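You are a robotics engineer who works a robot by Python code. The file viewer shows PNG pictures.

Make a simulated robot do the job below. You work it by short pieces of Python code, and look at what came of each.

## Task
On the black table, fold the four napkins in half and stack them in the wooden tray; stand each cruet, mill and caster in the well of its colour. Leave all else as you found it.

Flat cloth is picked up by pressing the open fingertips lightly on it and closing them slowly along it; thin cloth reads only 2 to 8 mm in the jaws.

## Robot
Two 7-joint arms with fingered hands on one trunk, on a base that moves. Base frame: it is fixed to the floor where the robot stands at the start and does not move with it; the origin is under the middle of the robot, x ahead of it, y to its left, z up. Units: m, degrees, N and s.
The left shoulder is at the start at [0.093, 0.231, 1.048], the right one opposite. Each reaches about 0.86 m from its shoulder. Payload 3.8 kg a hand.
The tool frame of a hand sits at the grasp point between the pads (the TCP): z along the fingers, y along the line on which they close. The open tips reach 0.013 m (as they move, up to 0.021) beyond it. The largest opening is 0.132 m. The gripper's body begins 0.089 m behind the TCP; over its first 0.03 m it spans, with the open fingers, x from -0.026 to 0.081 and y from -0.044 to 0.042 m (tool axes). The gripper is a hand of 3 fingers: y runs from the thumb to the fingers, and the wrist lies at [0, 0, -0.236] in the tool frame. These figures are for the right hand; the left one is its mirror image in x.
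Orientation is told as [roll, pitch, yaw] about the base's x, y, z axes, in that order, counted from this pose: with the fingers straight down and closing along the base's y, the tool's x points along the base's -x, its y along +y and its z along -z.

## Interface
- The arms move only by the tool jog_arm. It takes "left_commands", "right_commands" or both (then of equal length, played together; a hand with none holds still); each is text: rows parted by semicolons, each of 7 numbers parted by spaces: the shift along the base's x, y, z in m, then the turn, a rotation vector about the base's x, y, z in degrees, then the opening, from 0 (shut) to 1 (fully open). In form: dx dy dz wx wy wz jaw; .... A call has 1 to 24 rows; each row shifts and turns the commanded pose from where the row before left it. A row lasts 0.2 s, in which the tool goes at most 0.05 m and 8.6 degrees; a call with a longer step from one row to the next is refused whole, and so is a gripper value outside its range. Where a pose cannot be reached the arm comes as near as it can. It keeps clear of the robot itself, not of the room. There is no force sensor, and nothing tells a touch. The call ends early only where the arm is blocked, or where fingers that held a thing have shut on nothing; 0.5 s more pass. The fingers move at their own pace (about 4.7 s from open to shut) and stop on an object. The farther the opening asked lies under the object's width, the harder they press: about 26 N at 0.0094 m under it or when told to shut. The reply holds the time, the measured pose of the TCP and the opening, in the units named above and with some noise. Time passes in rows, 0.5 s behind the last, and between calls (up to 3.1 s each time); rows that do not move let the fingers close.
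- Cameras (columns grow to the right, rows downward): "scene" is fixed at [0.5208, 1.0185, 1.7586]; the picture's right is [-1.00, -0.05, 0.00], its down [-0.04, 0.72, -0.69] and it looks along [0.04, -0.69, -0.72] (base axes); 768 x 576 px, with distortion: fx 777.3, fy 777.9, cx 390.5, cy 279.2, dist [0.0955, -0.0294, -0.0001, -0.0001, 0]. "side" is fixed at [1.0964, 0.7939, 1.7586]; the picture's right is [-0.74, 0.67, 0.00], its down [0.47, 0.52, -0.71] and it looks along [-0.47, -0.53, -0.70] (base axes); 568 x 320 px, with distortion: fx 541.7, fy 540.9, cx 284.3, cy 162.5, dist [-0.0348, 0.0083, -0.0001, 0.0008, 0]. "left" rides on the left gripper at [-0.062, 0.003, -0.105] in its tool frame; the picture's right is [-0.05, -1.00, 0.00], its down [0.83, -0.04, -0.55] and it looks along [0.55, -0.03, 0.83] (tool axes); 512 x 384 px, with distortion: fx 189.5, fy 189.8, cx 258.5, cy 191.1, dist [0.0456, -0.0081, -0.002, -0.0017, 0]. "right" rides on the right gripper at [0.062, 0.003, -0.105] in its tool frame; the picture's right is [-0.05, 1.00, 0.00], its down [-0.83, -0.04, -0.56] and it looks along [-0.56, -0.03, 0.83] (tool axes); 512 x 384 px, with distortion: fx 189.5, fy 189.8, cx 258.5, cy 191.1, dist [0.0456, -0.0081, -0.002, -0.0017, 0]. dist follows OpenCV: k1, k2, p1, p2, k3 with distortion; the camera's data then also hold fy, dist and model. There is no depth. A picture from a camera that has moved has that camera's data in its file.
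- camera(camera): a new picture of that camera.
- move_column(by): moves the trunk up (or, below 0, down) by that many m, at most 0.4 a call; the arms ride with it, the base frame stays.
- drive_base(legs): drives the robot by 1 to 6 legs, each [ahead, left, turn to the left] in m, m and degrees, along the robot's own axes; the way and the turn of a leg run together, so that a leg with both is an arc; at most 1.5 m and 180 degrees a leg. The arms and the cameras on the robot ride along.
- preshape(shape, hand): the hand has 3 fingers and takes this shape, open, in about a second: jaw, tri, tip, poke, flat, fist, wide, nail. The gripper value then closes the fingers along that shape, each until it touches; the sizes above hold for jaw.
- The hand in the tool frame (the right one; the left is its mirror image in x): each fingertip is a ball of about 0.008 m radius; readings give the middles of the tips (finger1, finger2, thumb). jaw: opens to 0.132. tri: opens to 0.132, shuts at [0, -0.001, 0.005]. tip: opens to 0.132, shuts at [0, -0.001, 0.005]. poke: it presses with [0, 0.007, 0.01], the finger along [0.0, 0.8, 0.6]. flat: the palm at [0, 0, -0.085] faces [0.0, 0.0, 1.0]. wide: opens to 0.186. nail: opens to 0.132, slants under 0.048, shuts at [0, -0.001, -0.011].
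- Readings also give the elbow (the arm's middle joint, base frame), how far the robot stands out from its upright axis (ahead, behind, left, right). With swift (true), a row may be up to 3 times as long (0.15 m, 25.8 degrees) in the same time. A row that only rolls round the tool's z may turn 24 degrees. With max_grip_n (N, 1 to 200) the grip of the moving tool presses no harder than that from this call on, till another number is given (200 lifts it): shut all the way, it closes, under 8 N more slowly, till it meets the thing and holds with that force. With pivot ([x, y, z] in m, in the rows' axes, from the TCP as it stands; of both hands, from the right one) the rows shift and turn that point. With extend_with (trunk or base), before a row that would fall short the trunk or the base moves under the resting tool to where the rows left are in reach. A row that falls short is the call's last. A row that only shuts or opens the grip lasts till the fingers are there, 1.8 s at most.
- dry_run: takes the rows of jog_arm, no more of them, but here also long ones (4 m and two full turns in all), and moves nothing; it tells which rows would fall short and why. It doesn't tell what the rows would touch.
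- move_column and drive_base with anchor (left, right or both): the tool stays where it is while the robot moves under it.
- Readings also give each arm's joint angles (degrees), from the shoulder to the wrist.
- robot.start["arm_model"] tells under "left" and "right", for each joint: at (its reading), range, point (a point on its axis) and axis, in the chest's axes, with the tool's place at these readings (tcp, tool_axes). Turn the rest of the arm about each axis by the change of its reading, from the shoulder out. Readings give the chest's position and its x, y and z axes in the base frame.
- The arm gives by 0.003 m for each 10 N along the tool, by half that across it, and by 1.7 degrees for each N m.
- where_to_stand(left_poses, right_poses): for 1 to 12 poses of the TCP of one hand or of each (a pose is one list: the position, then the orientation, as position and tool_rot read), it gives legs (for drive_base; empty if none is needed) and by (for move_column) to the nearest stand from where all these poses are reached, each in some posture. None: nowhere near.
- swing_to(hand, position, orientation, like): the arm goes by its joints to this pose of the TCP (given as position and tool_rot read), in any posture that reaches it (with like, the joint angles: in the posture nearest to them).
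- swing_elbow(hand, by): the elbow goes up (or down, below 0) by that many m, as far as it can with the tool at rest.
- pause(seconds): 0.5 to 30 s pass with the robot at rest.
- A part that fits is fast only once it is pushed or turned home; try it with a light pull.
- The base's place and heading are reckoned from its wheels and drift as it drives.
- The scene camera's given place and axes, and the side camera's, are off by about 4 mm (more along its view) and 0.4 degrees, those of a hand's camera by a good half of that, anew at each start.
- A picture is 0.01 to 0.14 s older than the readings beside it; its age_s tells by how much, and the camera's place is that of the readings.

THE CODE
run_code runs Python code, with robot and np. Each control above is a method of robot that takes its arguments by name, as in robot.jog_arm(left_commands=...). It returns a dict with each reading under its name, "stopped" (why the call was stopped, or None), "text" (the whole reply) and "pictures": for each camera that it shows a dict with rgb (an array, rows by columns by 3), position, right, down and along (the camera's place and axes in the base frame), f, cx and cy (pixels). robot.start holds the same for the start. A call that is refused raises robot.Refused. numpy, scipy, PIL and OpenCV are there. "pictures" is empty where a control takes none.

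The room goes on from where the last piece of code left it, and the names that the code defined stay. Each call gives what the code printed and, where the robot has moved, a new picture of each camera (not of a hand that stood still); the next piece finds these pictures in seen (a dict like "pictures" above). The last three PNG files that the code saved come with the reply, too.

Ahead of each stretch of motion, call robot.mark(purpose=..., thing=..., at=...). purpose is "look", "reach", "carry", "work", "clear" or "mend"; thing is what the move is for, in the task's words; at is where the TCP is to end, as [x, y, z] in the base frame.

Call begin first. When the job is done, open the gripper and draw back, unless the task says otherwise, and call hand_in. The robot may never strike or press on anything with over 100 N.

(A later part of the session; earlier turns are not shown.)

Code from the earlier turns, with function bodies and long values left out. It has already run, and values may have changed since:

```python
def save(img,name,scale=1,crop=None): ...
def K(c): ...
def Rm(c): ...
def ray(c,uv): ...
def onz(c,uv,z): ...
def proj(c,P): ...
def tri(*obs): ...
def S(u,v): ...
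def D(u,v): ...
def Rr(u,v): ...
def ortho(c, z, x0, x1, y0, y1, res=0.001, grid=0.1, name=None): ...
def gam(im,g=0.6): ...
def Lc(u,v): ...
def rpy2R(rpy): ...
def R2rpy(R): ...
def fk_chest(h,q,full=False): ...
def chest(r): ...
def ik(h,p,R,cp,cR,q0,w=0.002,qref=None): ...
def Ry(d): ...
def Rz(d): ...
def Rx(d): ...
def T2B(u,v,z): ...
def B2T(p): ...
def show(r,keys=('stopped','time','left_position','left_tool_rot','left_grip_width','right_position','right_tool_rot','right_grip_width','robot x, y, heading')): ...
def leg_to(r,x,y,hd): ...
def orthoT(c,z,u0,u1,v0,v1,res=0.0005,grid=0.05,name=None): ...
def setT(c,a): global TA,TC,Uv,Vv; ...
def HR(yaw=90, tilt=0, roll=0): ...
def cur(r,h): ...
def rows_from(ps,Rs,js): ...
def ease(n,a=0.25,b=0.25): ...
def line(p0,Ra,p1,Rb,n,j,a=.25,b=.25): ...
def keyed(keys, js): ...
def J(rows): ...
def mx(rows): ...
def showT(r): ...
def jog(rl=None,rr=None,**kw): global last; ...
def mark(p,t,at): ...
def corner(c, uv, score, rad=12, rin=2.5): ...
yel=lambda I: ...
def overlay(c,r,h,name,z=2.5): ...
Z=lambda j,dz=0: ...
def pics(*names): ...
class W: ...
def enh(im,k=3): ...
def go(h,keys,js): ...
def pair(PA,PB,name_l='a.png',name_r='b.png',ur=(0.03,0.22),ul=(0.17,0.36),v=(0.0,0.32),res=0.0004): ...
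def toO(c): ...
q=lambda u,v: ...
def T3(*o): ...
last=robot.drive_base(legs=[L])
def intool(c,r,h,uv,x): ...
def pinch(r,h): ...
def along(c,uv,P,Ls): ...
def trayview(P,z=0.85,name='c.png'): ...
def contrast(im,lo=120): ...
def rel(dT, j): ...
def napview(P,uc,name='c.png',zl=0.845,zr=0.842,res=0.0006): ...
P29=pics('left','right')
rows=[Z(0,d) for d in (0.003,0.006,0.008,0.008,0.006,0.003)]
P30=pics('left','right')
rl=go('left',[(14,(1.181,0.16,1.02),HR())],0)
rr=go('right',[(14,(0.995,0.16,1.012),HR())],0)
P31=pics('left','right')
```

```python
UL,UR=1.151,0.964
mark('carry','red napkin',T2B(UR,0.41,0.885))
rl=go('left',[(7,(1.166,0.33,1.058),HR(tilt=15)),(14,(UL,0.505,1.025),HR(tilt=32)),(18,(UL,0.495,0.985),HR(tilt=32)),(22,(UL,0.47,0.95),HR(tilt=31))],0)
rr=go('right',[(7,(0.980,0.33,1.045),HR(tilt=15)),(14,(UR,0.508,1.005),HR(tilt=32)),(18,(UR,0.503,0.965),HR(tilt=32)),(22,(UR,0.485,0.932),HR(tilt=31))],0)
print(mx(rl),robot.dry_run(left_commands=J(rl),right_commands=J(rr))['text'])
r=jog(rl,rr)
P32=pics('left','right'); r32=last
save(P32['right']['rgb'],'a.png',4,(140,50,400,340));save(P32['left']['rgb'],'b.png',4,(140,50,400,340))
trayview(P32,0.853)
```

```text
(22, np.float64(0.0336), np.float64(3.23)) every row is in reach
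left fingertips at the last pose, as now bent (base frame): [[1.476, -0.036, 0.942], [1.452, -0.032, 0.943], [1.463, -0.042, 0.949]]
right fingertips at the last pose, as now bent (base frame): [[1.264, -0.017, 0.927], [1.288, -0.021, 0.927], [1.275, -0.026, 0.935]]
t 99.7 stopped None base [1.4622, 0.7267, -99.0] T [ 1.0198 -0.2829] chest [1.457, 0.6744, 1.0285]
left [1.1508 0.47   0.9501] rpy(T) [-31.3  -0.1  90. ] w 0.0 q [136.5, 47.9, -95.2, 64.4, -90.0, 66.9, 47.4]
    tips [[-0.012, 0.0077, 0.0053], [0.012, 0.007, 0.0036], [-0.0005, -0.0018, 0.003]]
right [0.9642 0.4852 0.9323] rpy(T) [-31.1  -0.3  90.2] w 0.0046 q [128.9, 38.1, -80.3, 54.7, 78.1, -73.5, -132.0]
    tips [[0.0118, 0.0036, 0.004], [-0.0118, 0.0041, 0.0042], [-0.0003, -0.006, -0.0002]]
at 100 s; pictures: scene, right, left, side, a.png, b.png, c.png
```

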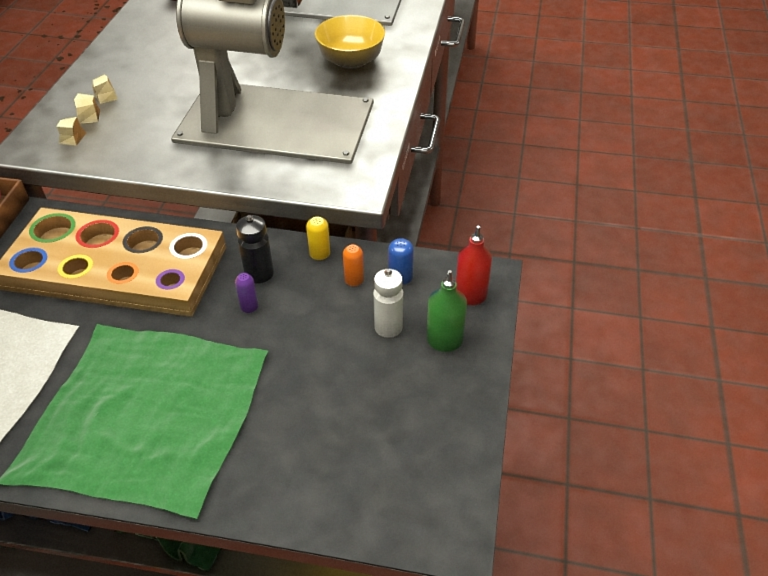

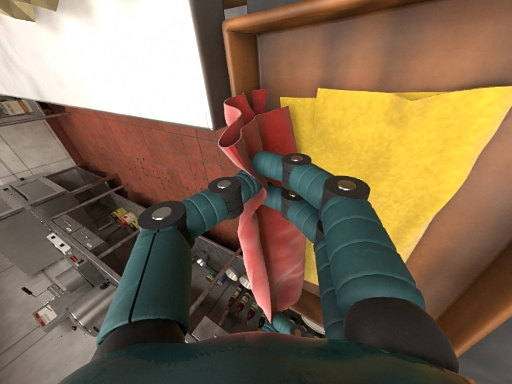

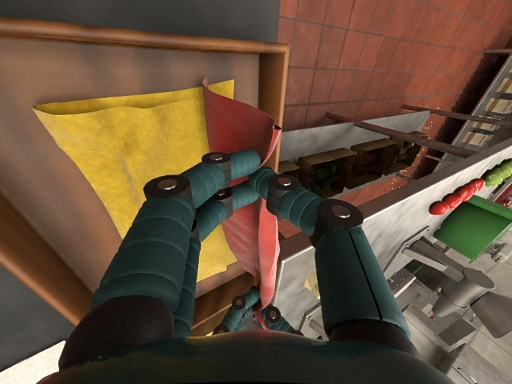

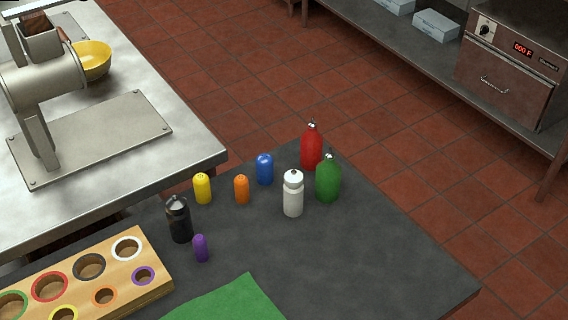

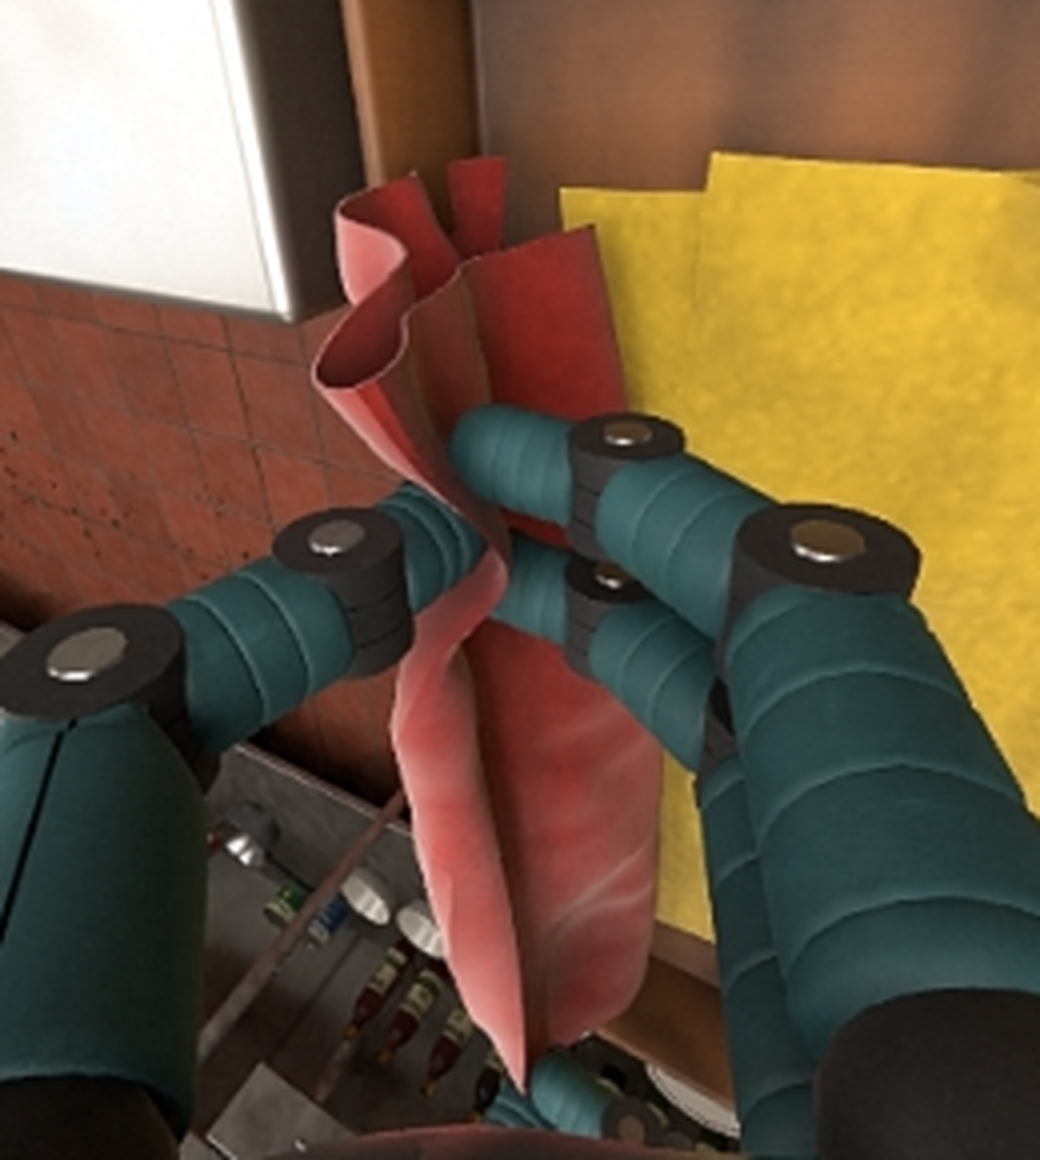

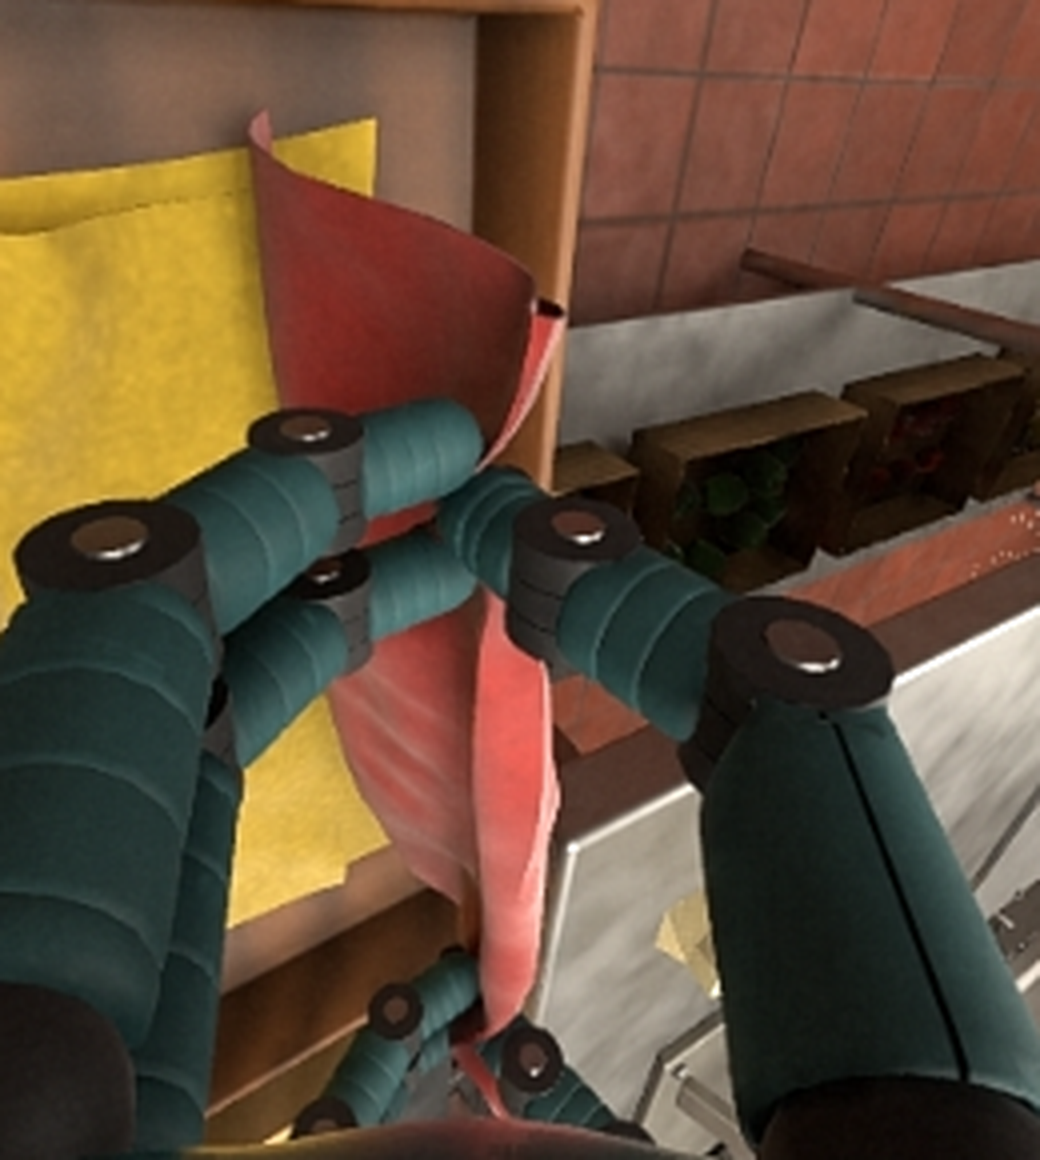

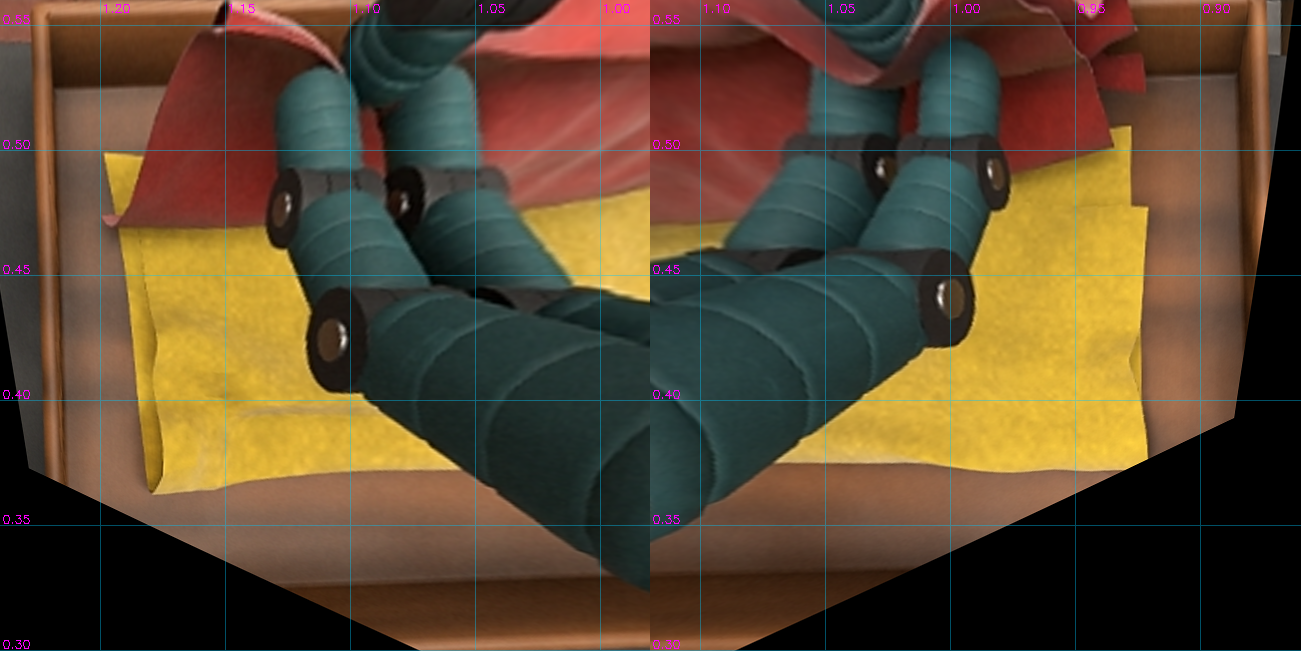

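```python
rl=go('left',[(4,(UL,0.43,0.915),HR(tilt=29)),(8,(UL,0.397,0.890),HR(tilt=25))],0)
rr=go('right',[(4,(UR,0.452,0.905),HR(tilt=29)),(8,(UR,0.422,0.883),HR(tilt=25))],0)
r=jog(rl,rr)
P33=pics('left','right'); r33=last
save(P33['right']['rgb'],'a.png',4,(140,50,400,340));save(P33['left']['rgb'],'b.png',4,(140,50,400,340))
trayview(P33,0.853)
```

```text
t 102.1 stopped None base [1.4622, 0.7267, -99.0] T [ 1.0198 -0.2829] chest [1.4571, 0.6749, 1.0296]
left [1.1509 0.3969 0.8894] rpy(T) [-24.8   0.   89.8] w 0.0 q [135.2, 54.9, -98.4, 84.0, -90.4, 66.5, 59.0]
    tips [[-0.012, 0.0077, 0.0053], [0.012, 0.007, 0.0036], [-0.0005, -0.0018, 0.003]]
right [0.9638 0.421  0.8827] rpy(T) [-24.9   0.4  89.8] w 0.0046 q [125.0, 44.1, -80.5, 72.6, 78.4, -77.6, -120.9]
    tips [[0.0118, 0.0036, 0.004], [-0.0118, 0.0041, 0.0042], [-0.0003, -0.006, -0.0002]]
at 102 s; pictures: scene, right, left, side, a.png, b.png, c.png
```

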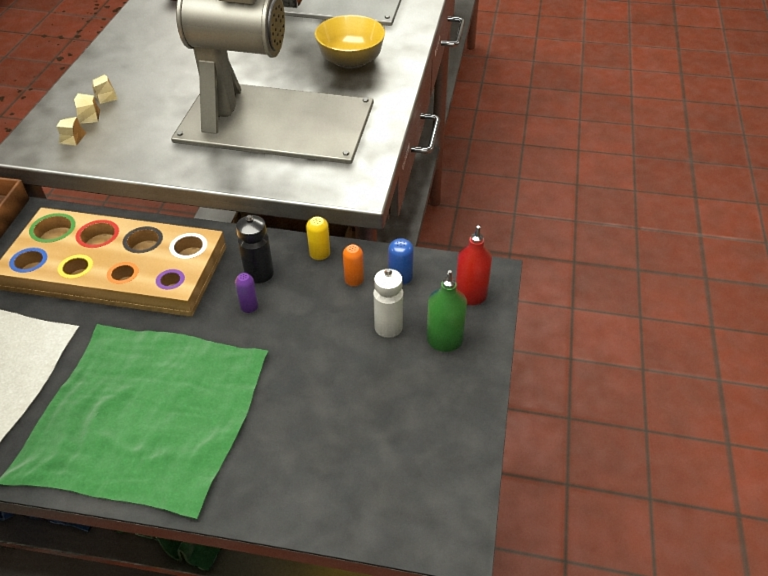

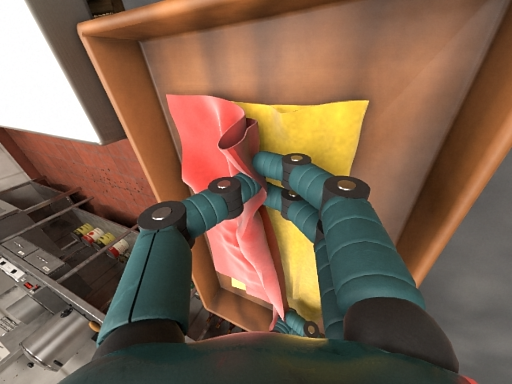

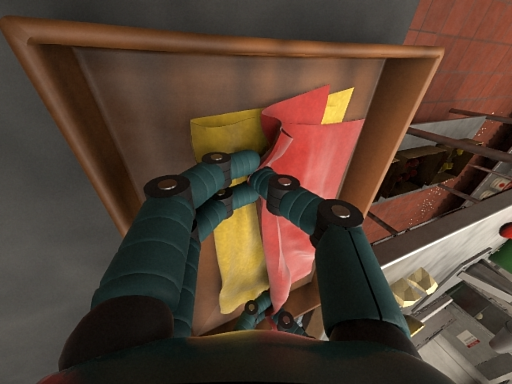

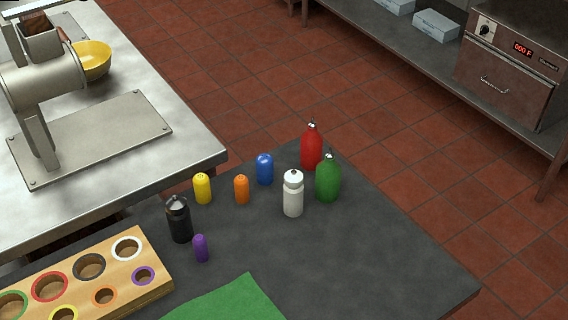

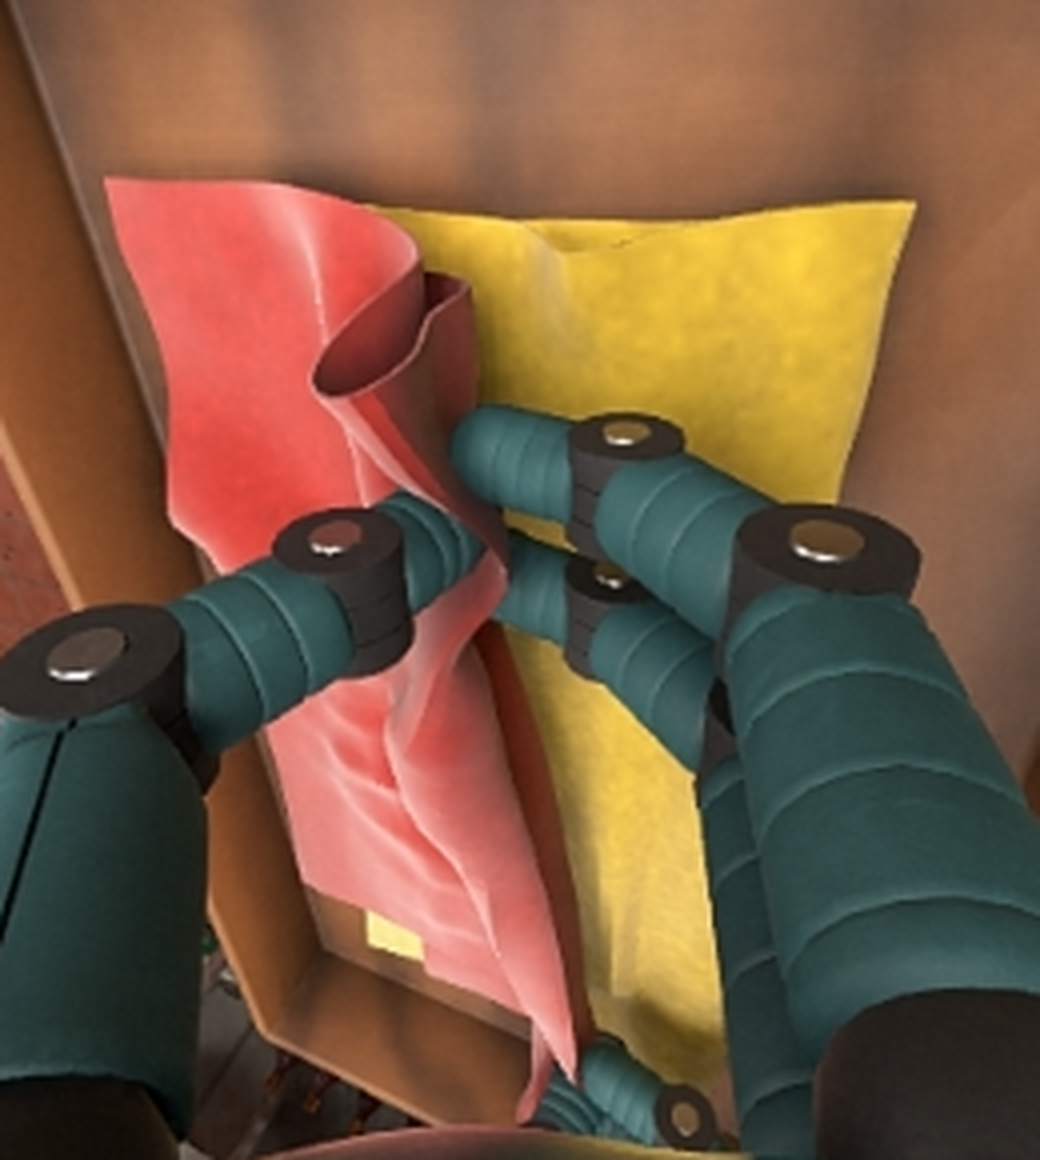

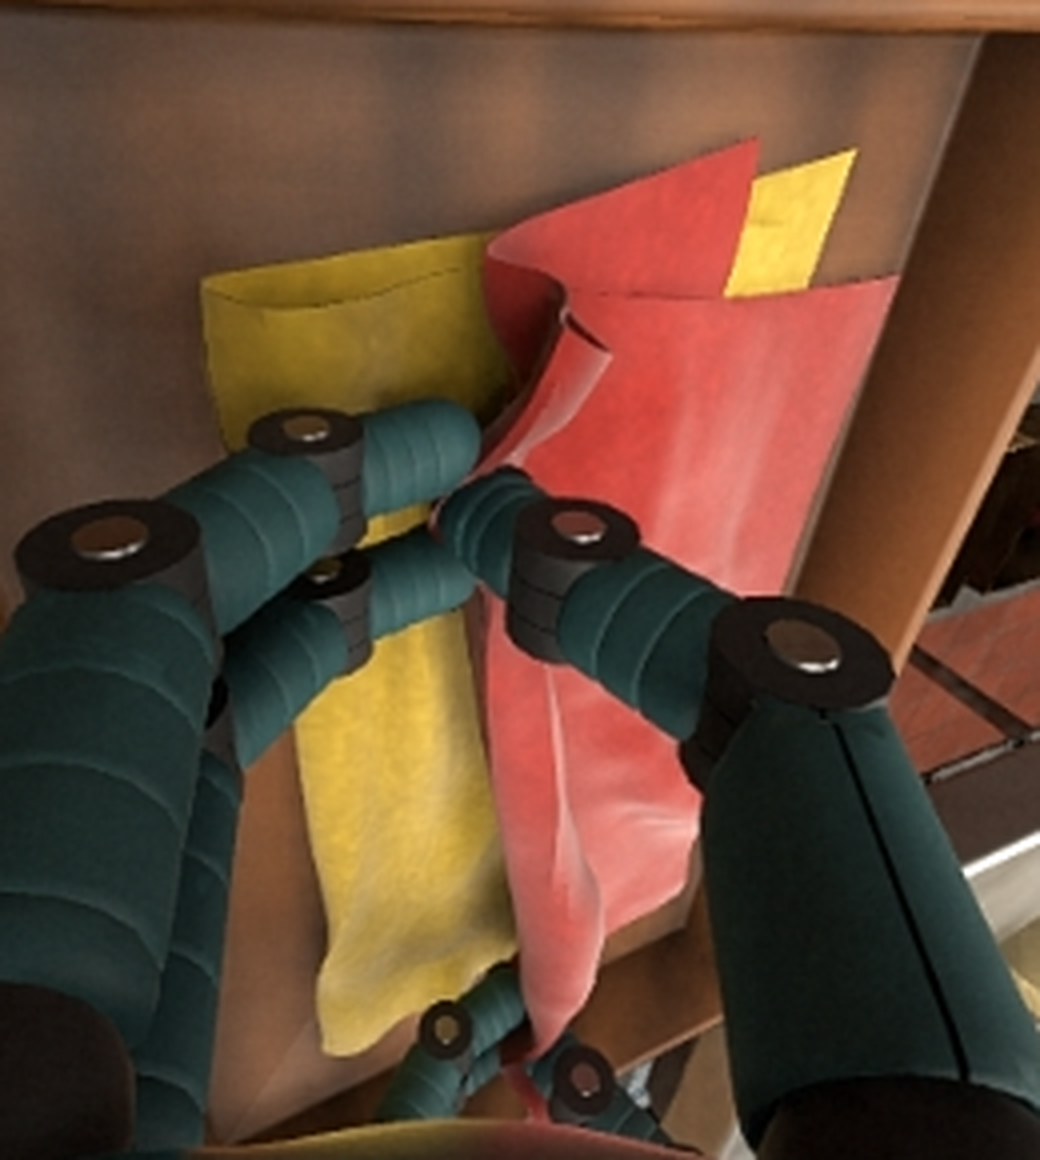

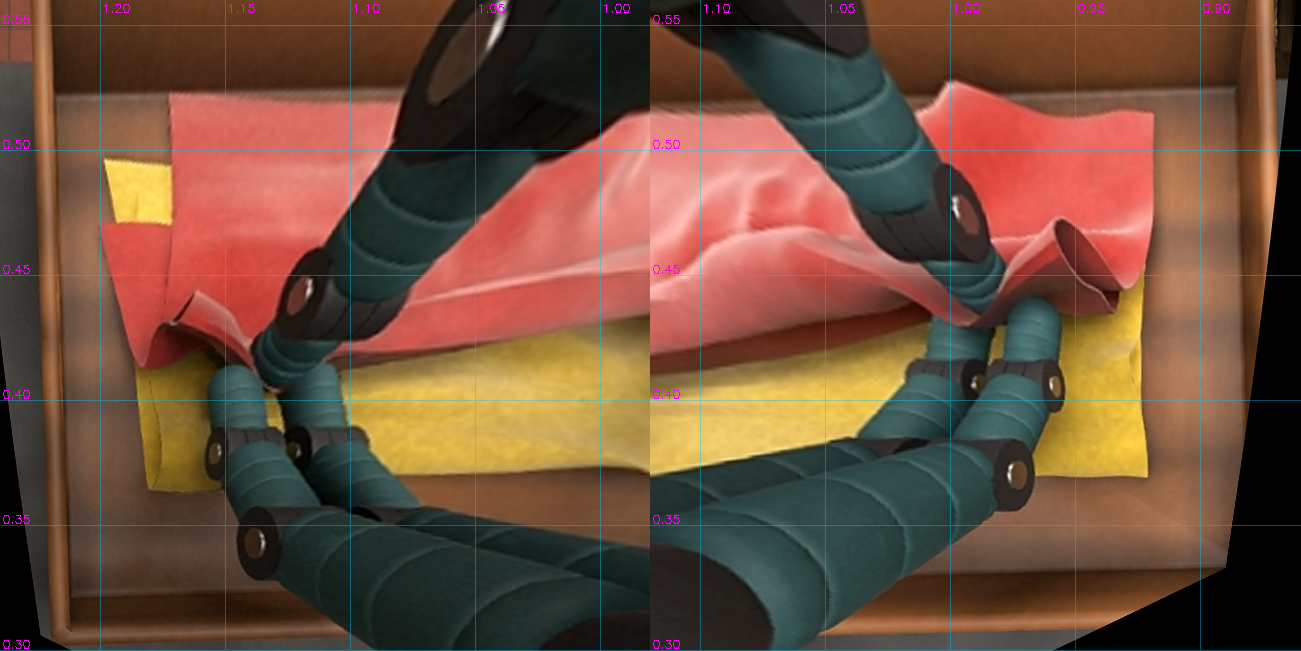

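```python
mark('mend','red napkin',T2B(UR,0.515,0.955))
rl=go('left',[(4,(UL,0.435,0.938),HR(tilt=29)),(8,(UL,0.48,0.972),HR(tilt=34)),(13,(UL-0.004,0.532,0.972),HR(tilt=40))],0)
rr=go('right',[(4,(UR,0.452,0.918),HR(tilt=29)),(8,(UR,0.487,0.948),HR(tilt=34)),(13,(UR,0.52,0.948),HR(tilt=40))],0)
print(mx(rl),robot.dry_run(left_commands=J(rl),right_commands=J(rr))['text'])
```

```text
(13, np.float64(0.0203), np.float64(1.59)) every row is in reach
left fingertips at the last pose, as now bent (base frame): [[1.461, -0.098, 0.964], [1.438, -0.094, 0.965], [1.449, -0.102, 0.972]]
right fingertips at the last pose, as now bent (base frame): [[1.258, -0.053, 0.942], [1.282, -0.057, 0.942], [1.269, -0.06, 0.952]]
at 102 s; pictures: scene, side
```

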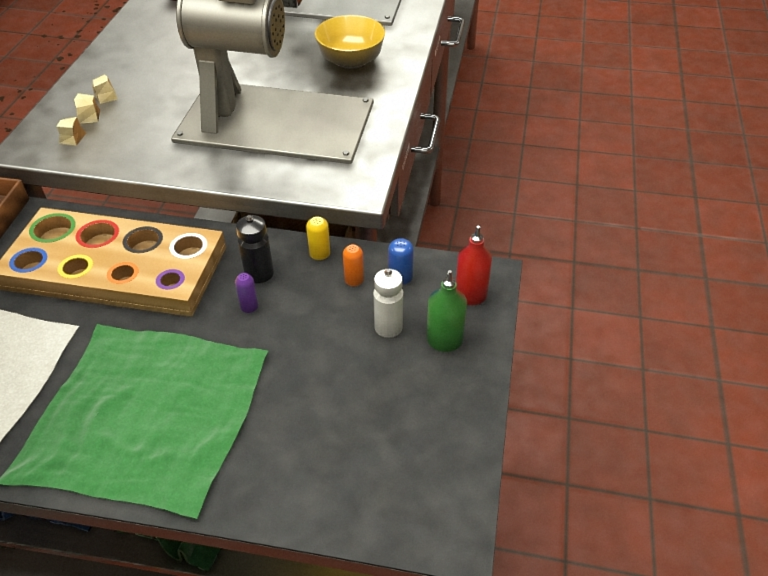

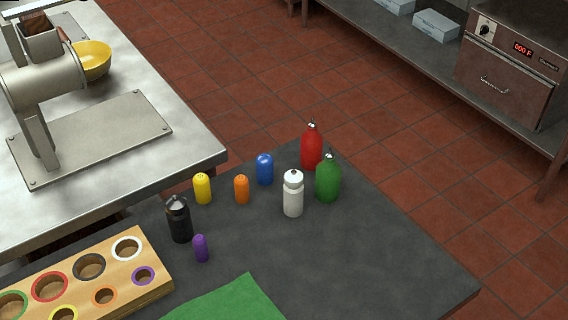

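```python
r=jog(rl,rr)
P34=pics('left','right'); r34=last
save(P34['right']['rgb'],'a.png',4,(140,50,400,340));save(P34['left']['rgb'],'b.png',4,(140,50,400,340))
trayview(P34,0.853)
```

```text
t 105.1 stopped None base [1.4622, 0.7267, -99.0] T [ 1.0198 -0.2829] chest [1.4571, 0.6748, 1.0292]
left [1.1475 0.5323 0.9725] rpy(T) [-40.1  -0.4  90.3] w 0.0 q [135.0, 40.5, -94.6, 48.8, -93.7, 60.2, 41.7]
    tips [[-0.012, 0.0077, 0.0053], [0.012, 0.007, 0.0036], [-0.0005, -0.0018, 0.003]]
right [0.9634 0.5212 0.9479] rpy(T) [-40.1  -0.2  90.1] w 0.0043 q [128.8, 37.1, -81.5, 52.3, 71.7, -66.3, -130.6]
    tips [[0.0121, 0.0045, 0.0044], [-0.0118, 0.0041, 0.0042], [-0.0003, -0.006, -0.0002]]
at 105 s; pictures: scene, right, left, side, a.png, b.png, c.png
```

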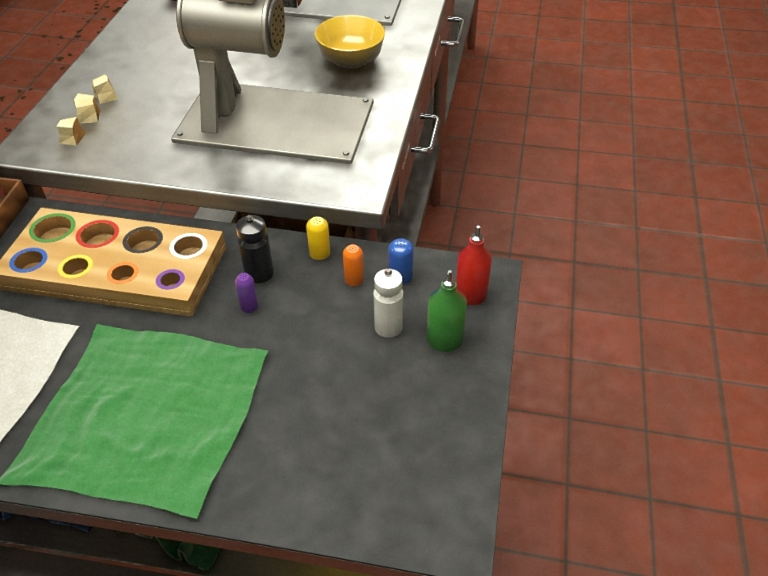

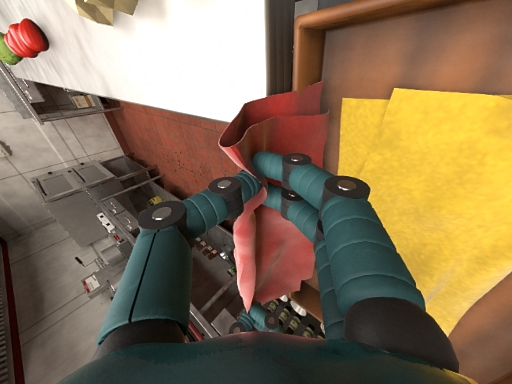

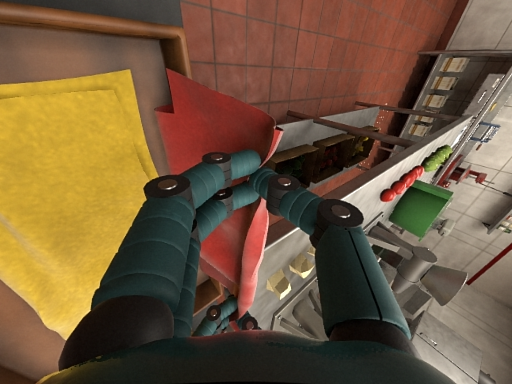

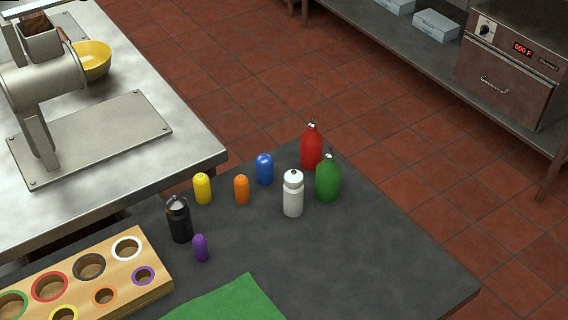

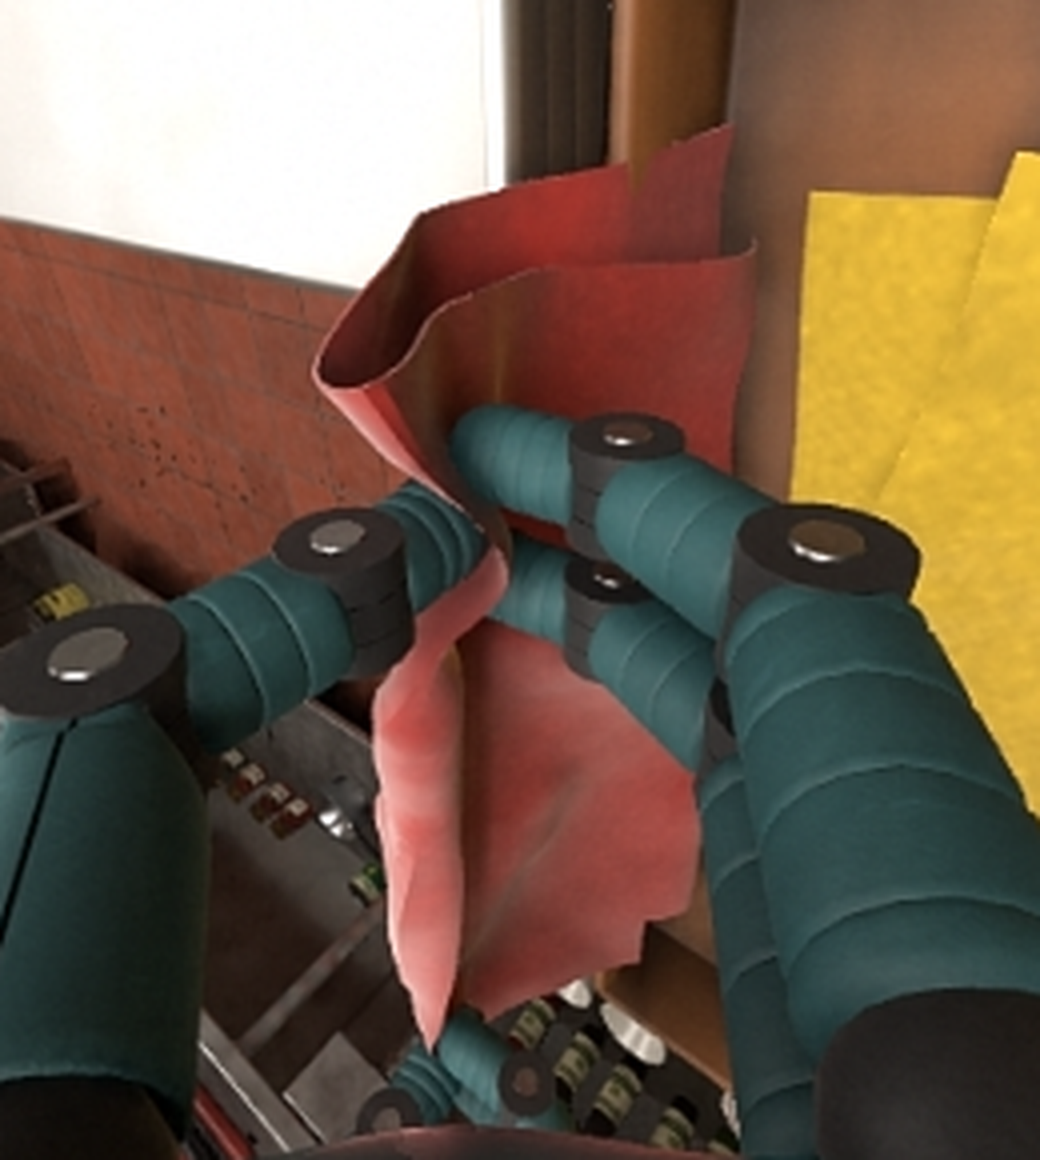

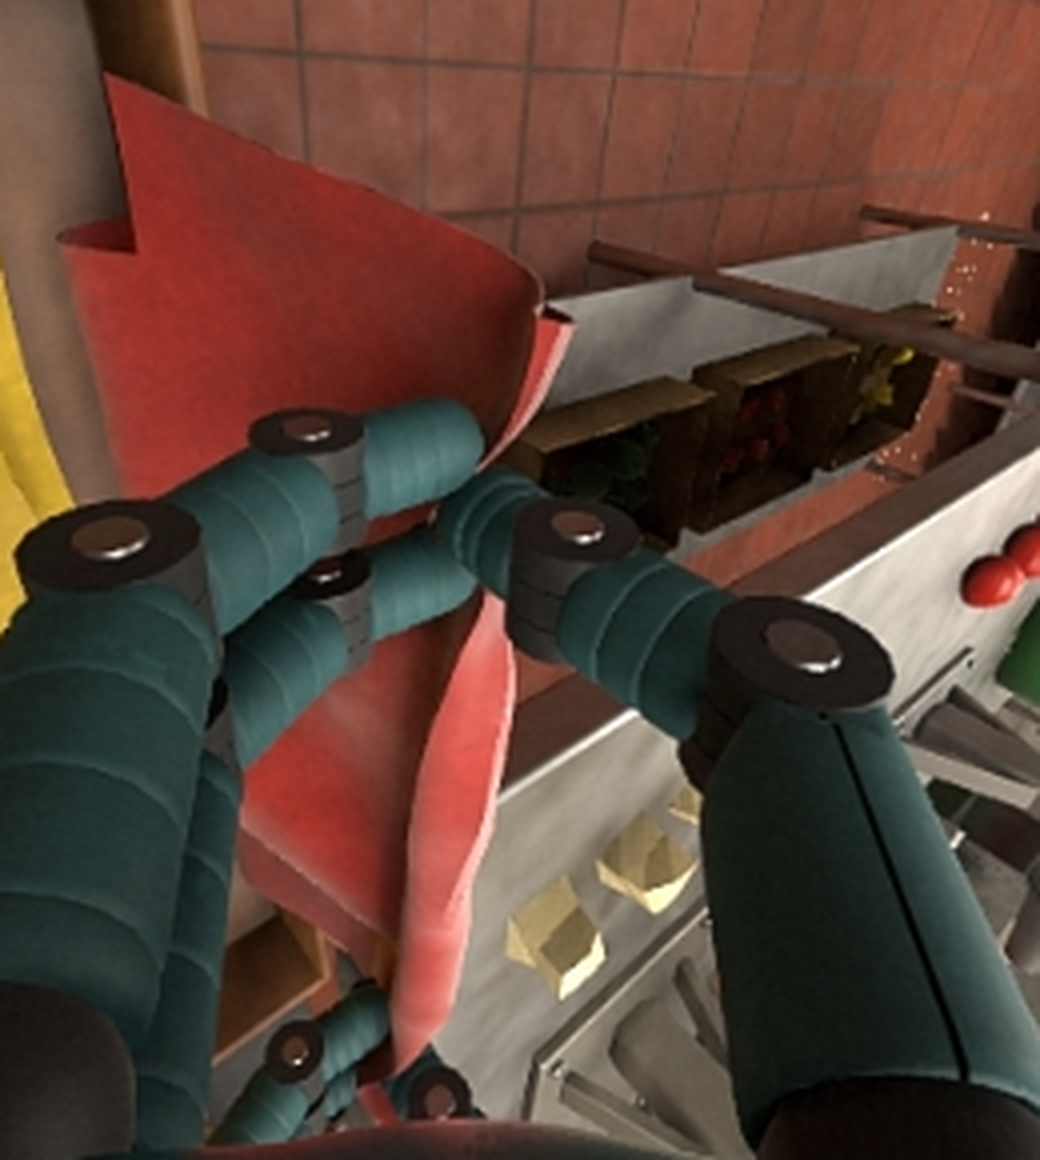

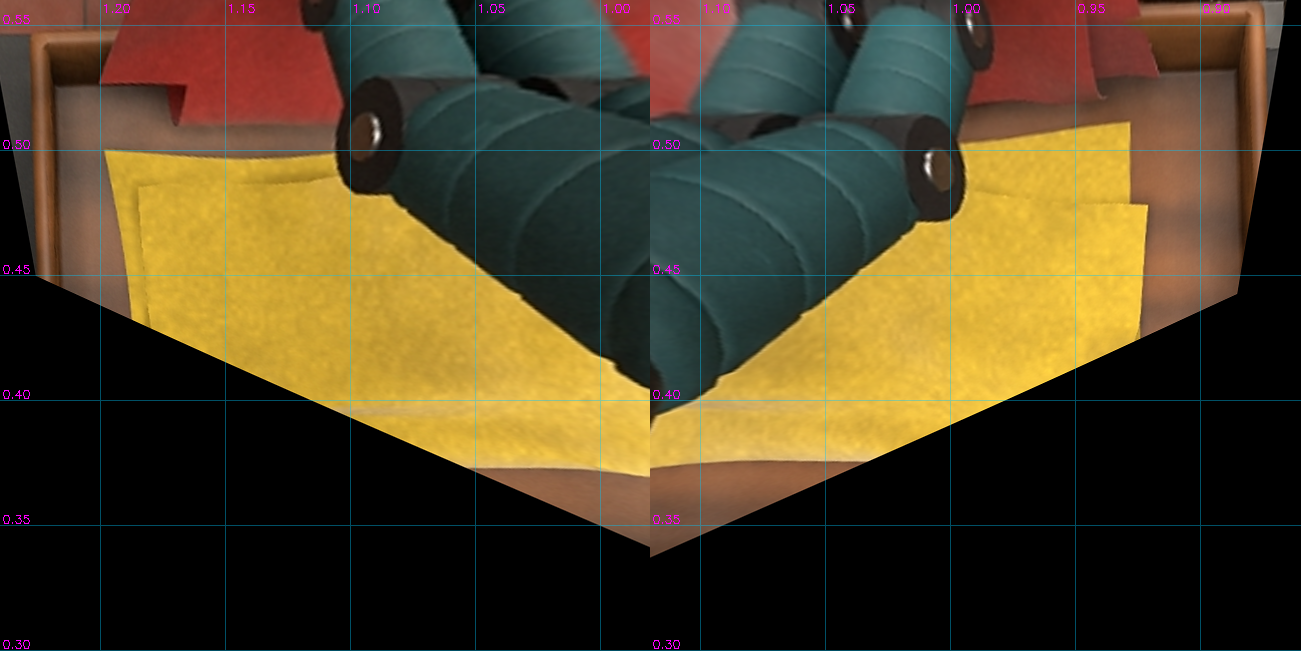

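```python
mark('carry','red napkin',T2B(UR,0.44,0.885))
rl=go('left',[(3,(UL-0.004,0.524,0.948),HR(tilt=38)),(7,(UL-0.004,0.478,0.915),HR(tilt=32)),(12,(UL-0.004,0.428,0.888),HR(tilt=26))],0)
rr=go('right',[(3,(UR,0.513,0.928),HR(tilt=38)),(7,(UR,0.480,0.902),HR(tilt=32)),(12,(UR,0.440,0.882),HR(tilt=26))],0)
r=jog(rl,rr)
P35=pics('left','right'); r35=last
save(P35['right']['rgb'],'a.png',4,(140,50,400,340));save(P35['left']['rgb'],'b.png',4,(140,50,400,340))
trayview(P35,0.853)
```

```text
t 107.8 stopped None base [1.4622, 0.7267, -99.0] T [ 1.0198 -0.2829] chest [1.4571, 0.6748, 1.0293]
left [1.1477 0.4281 0.8887] rpy(T) [-25.9   0.5  90.1] w 0.0 q [133.6, 51.1, -97.6, 75.4, -89.9, 65.3, 54.6]
    tips [[-0.012, 0.0064, 0.0049], [0.012, 0.007, 0.0036], [-0.0005, -0.0018, 0.003]]
right [0.9643 0.4389 0.8824] rpy(T) [-25.9  -0.2  90.1] w 0.0043 q [124.5, 42.4, -80.0, 68.0, 77.8, -75.9, -123.9]
    tips [[0.0121, 0.0045, 0.0044], [-0.0118, 0.0041, 0.0042], [-0.0003, -0.006, -0.0002]]
at 108 s; pictures: scene, right, left, side, a.png, b.png, c.png
```

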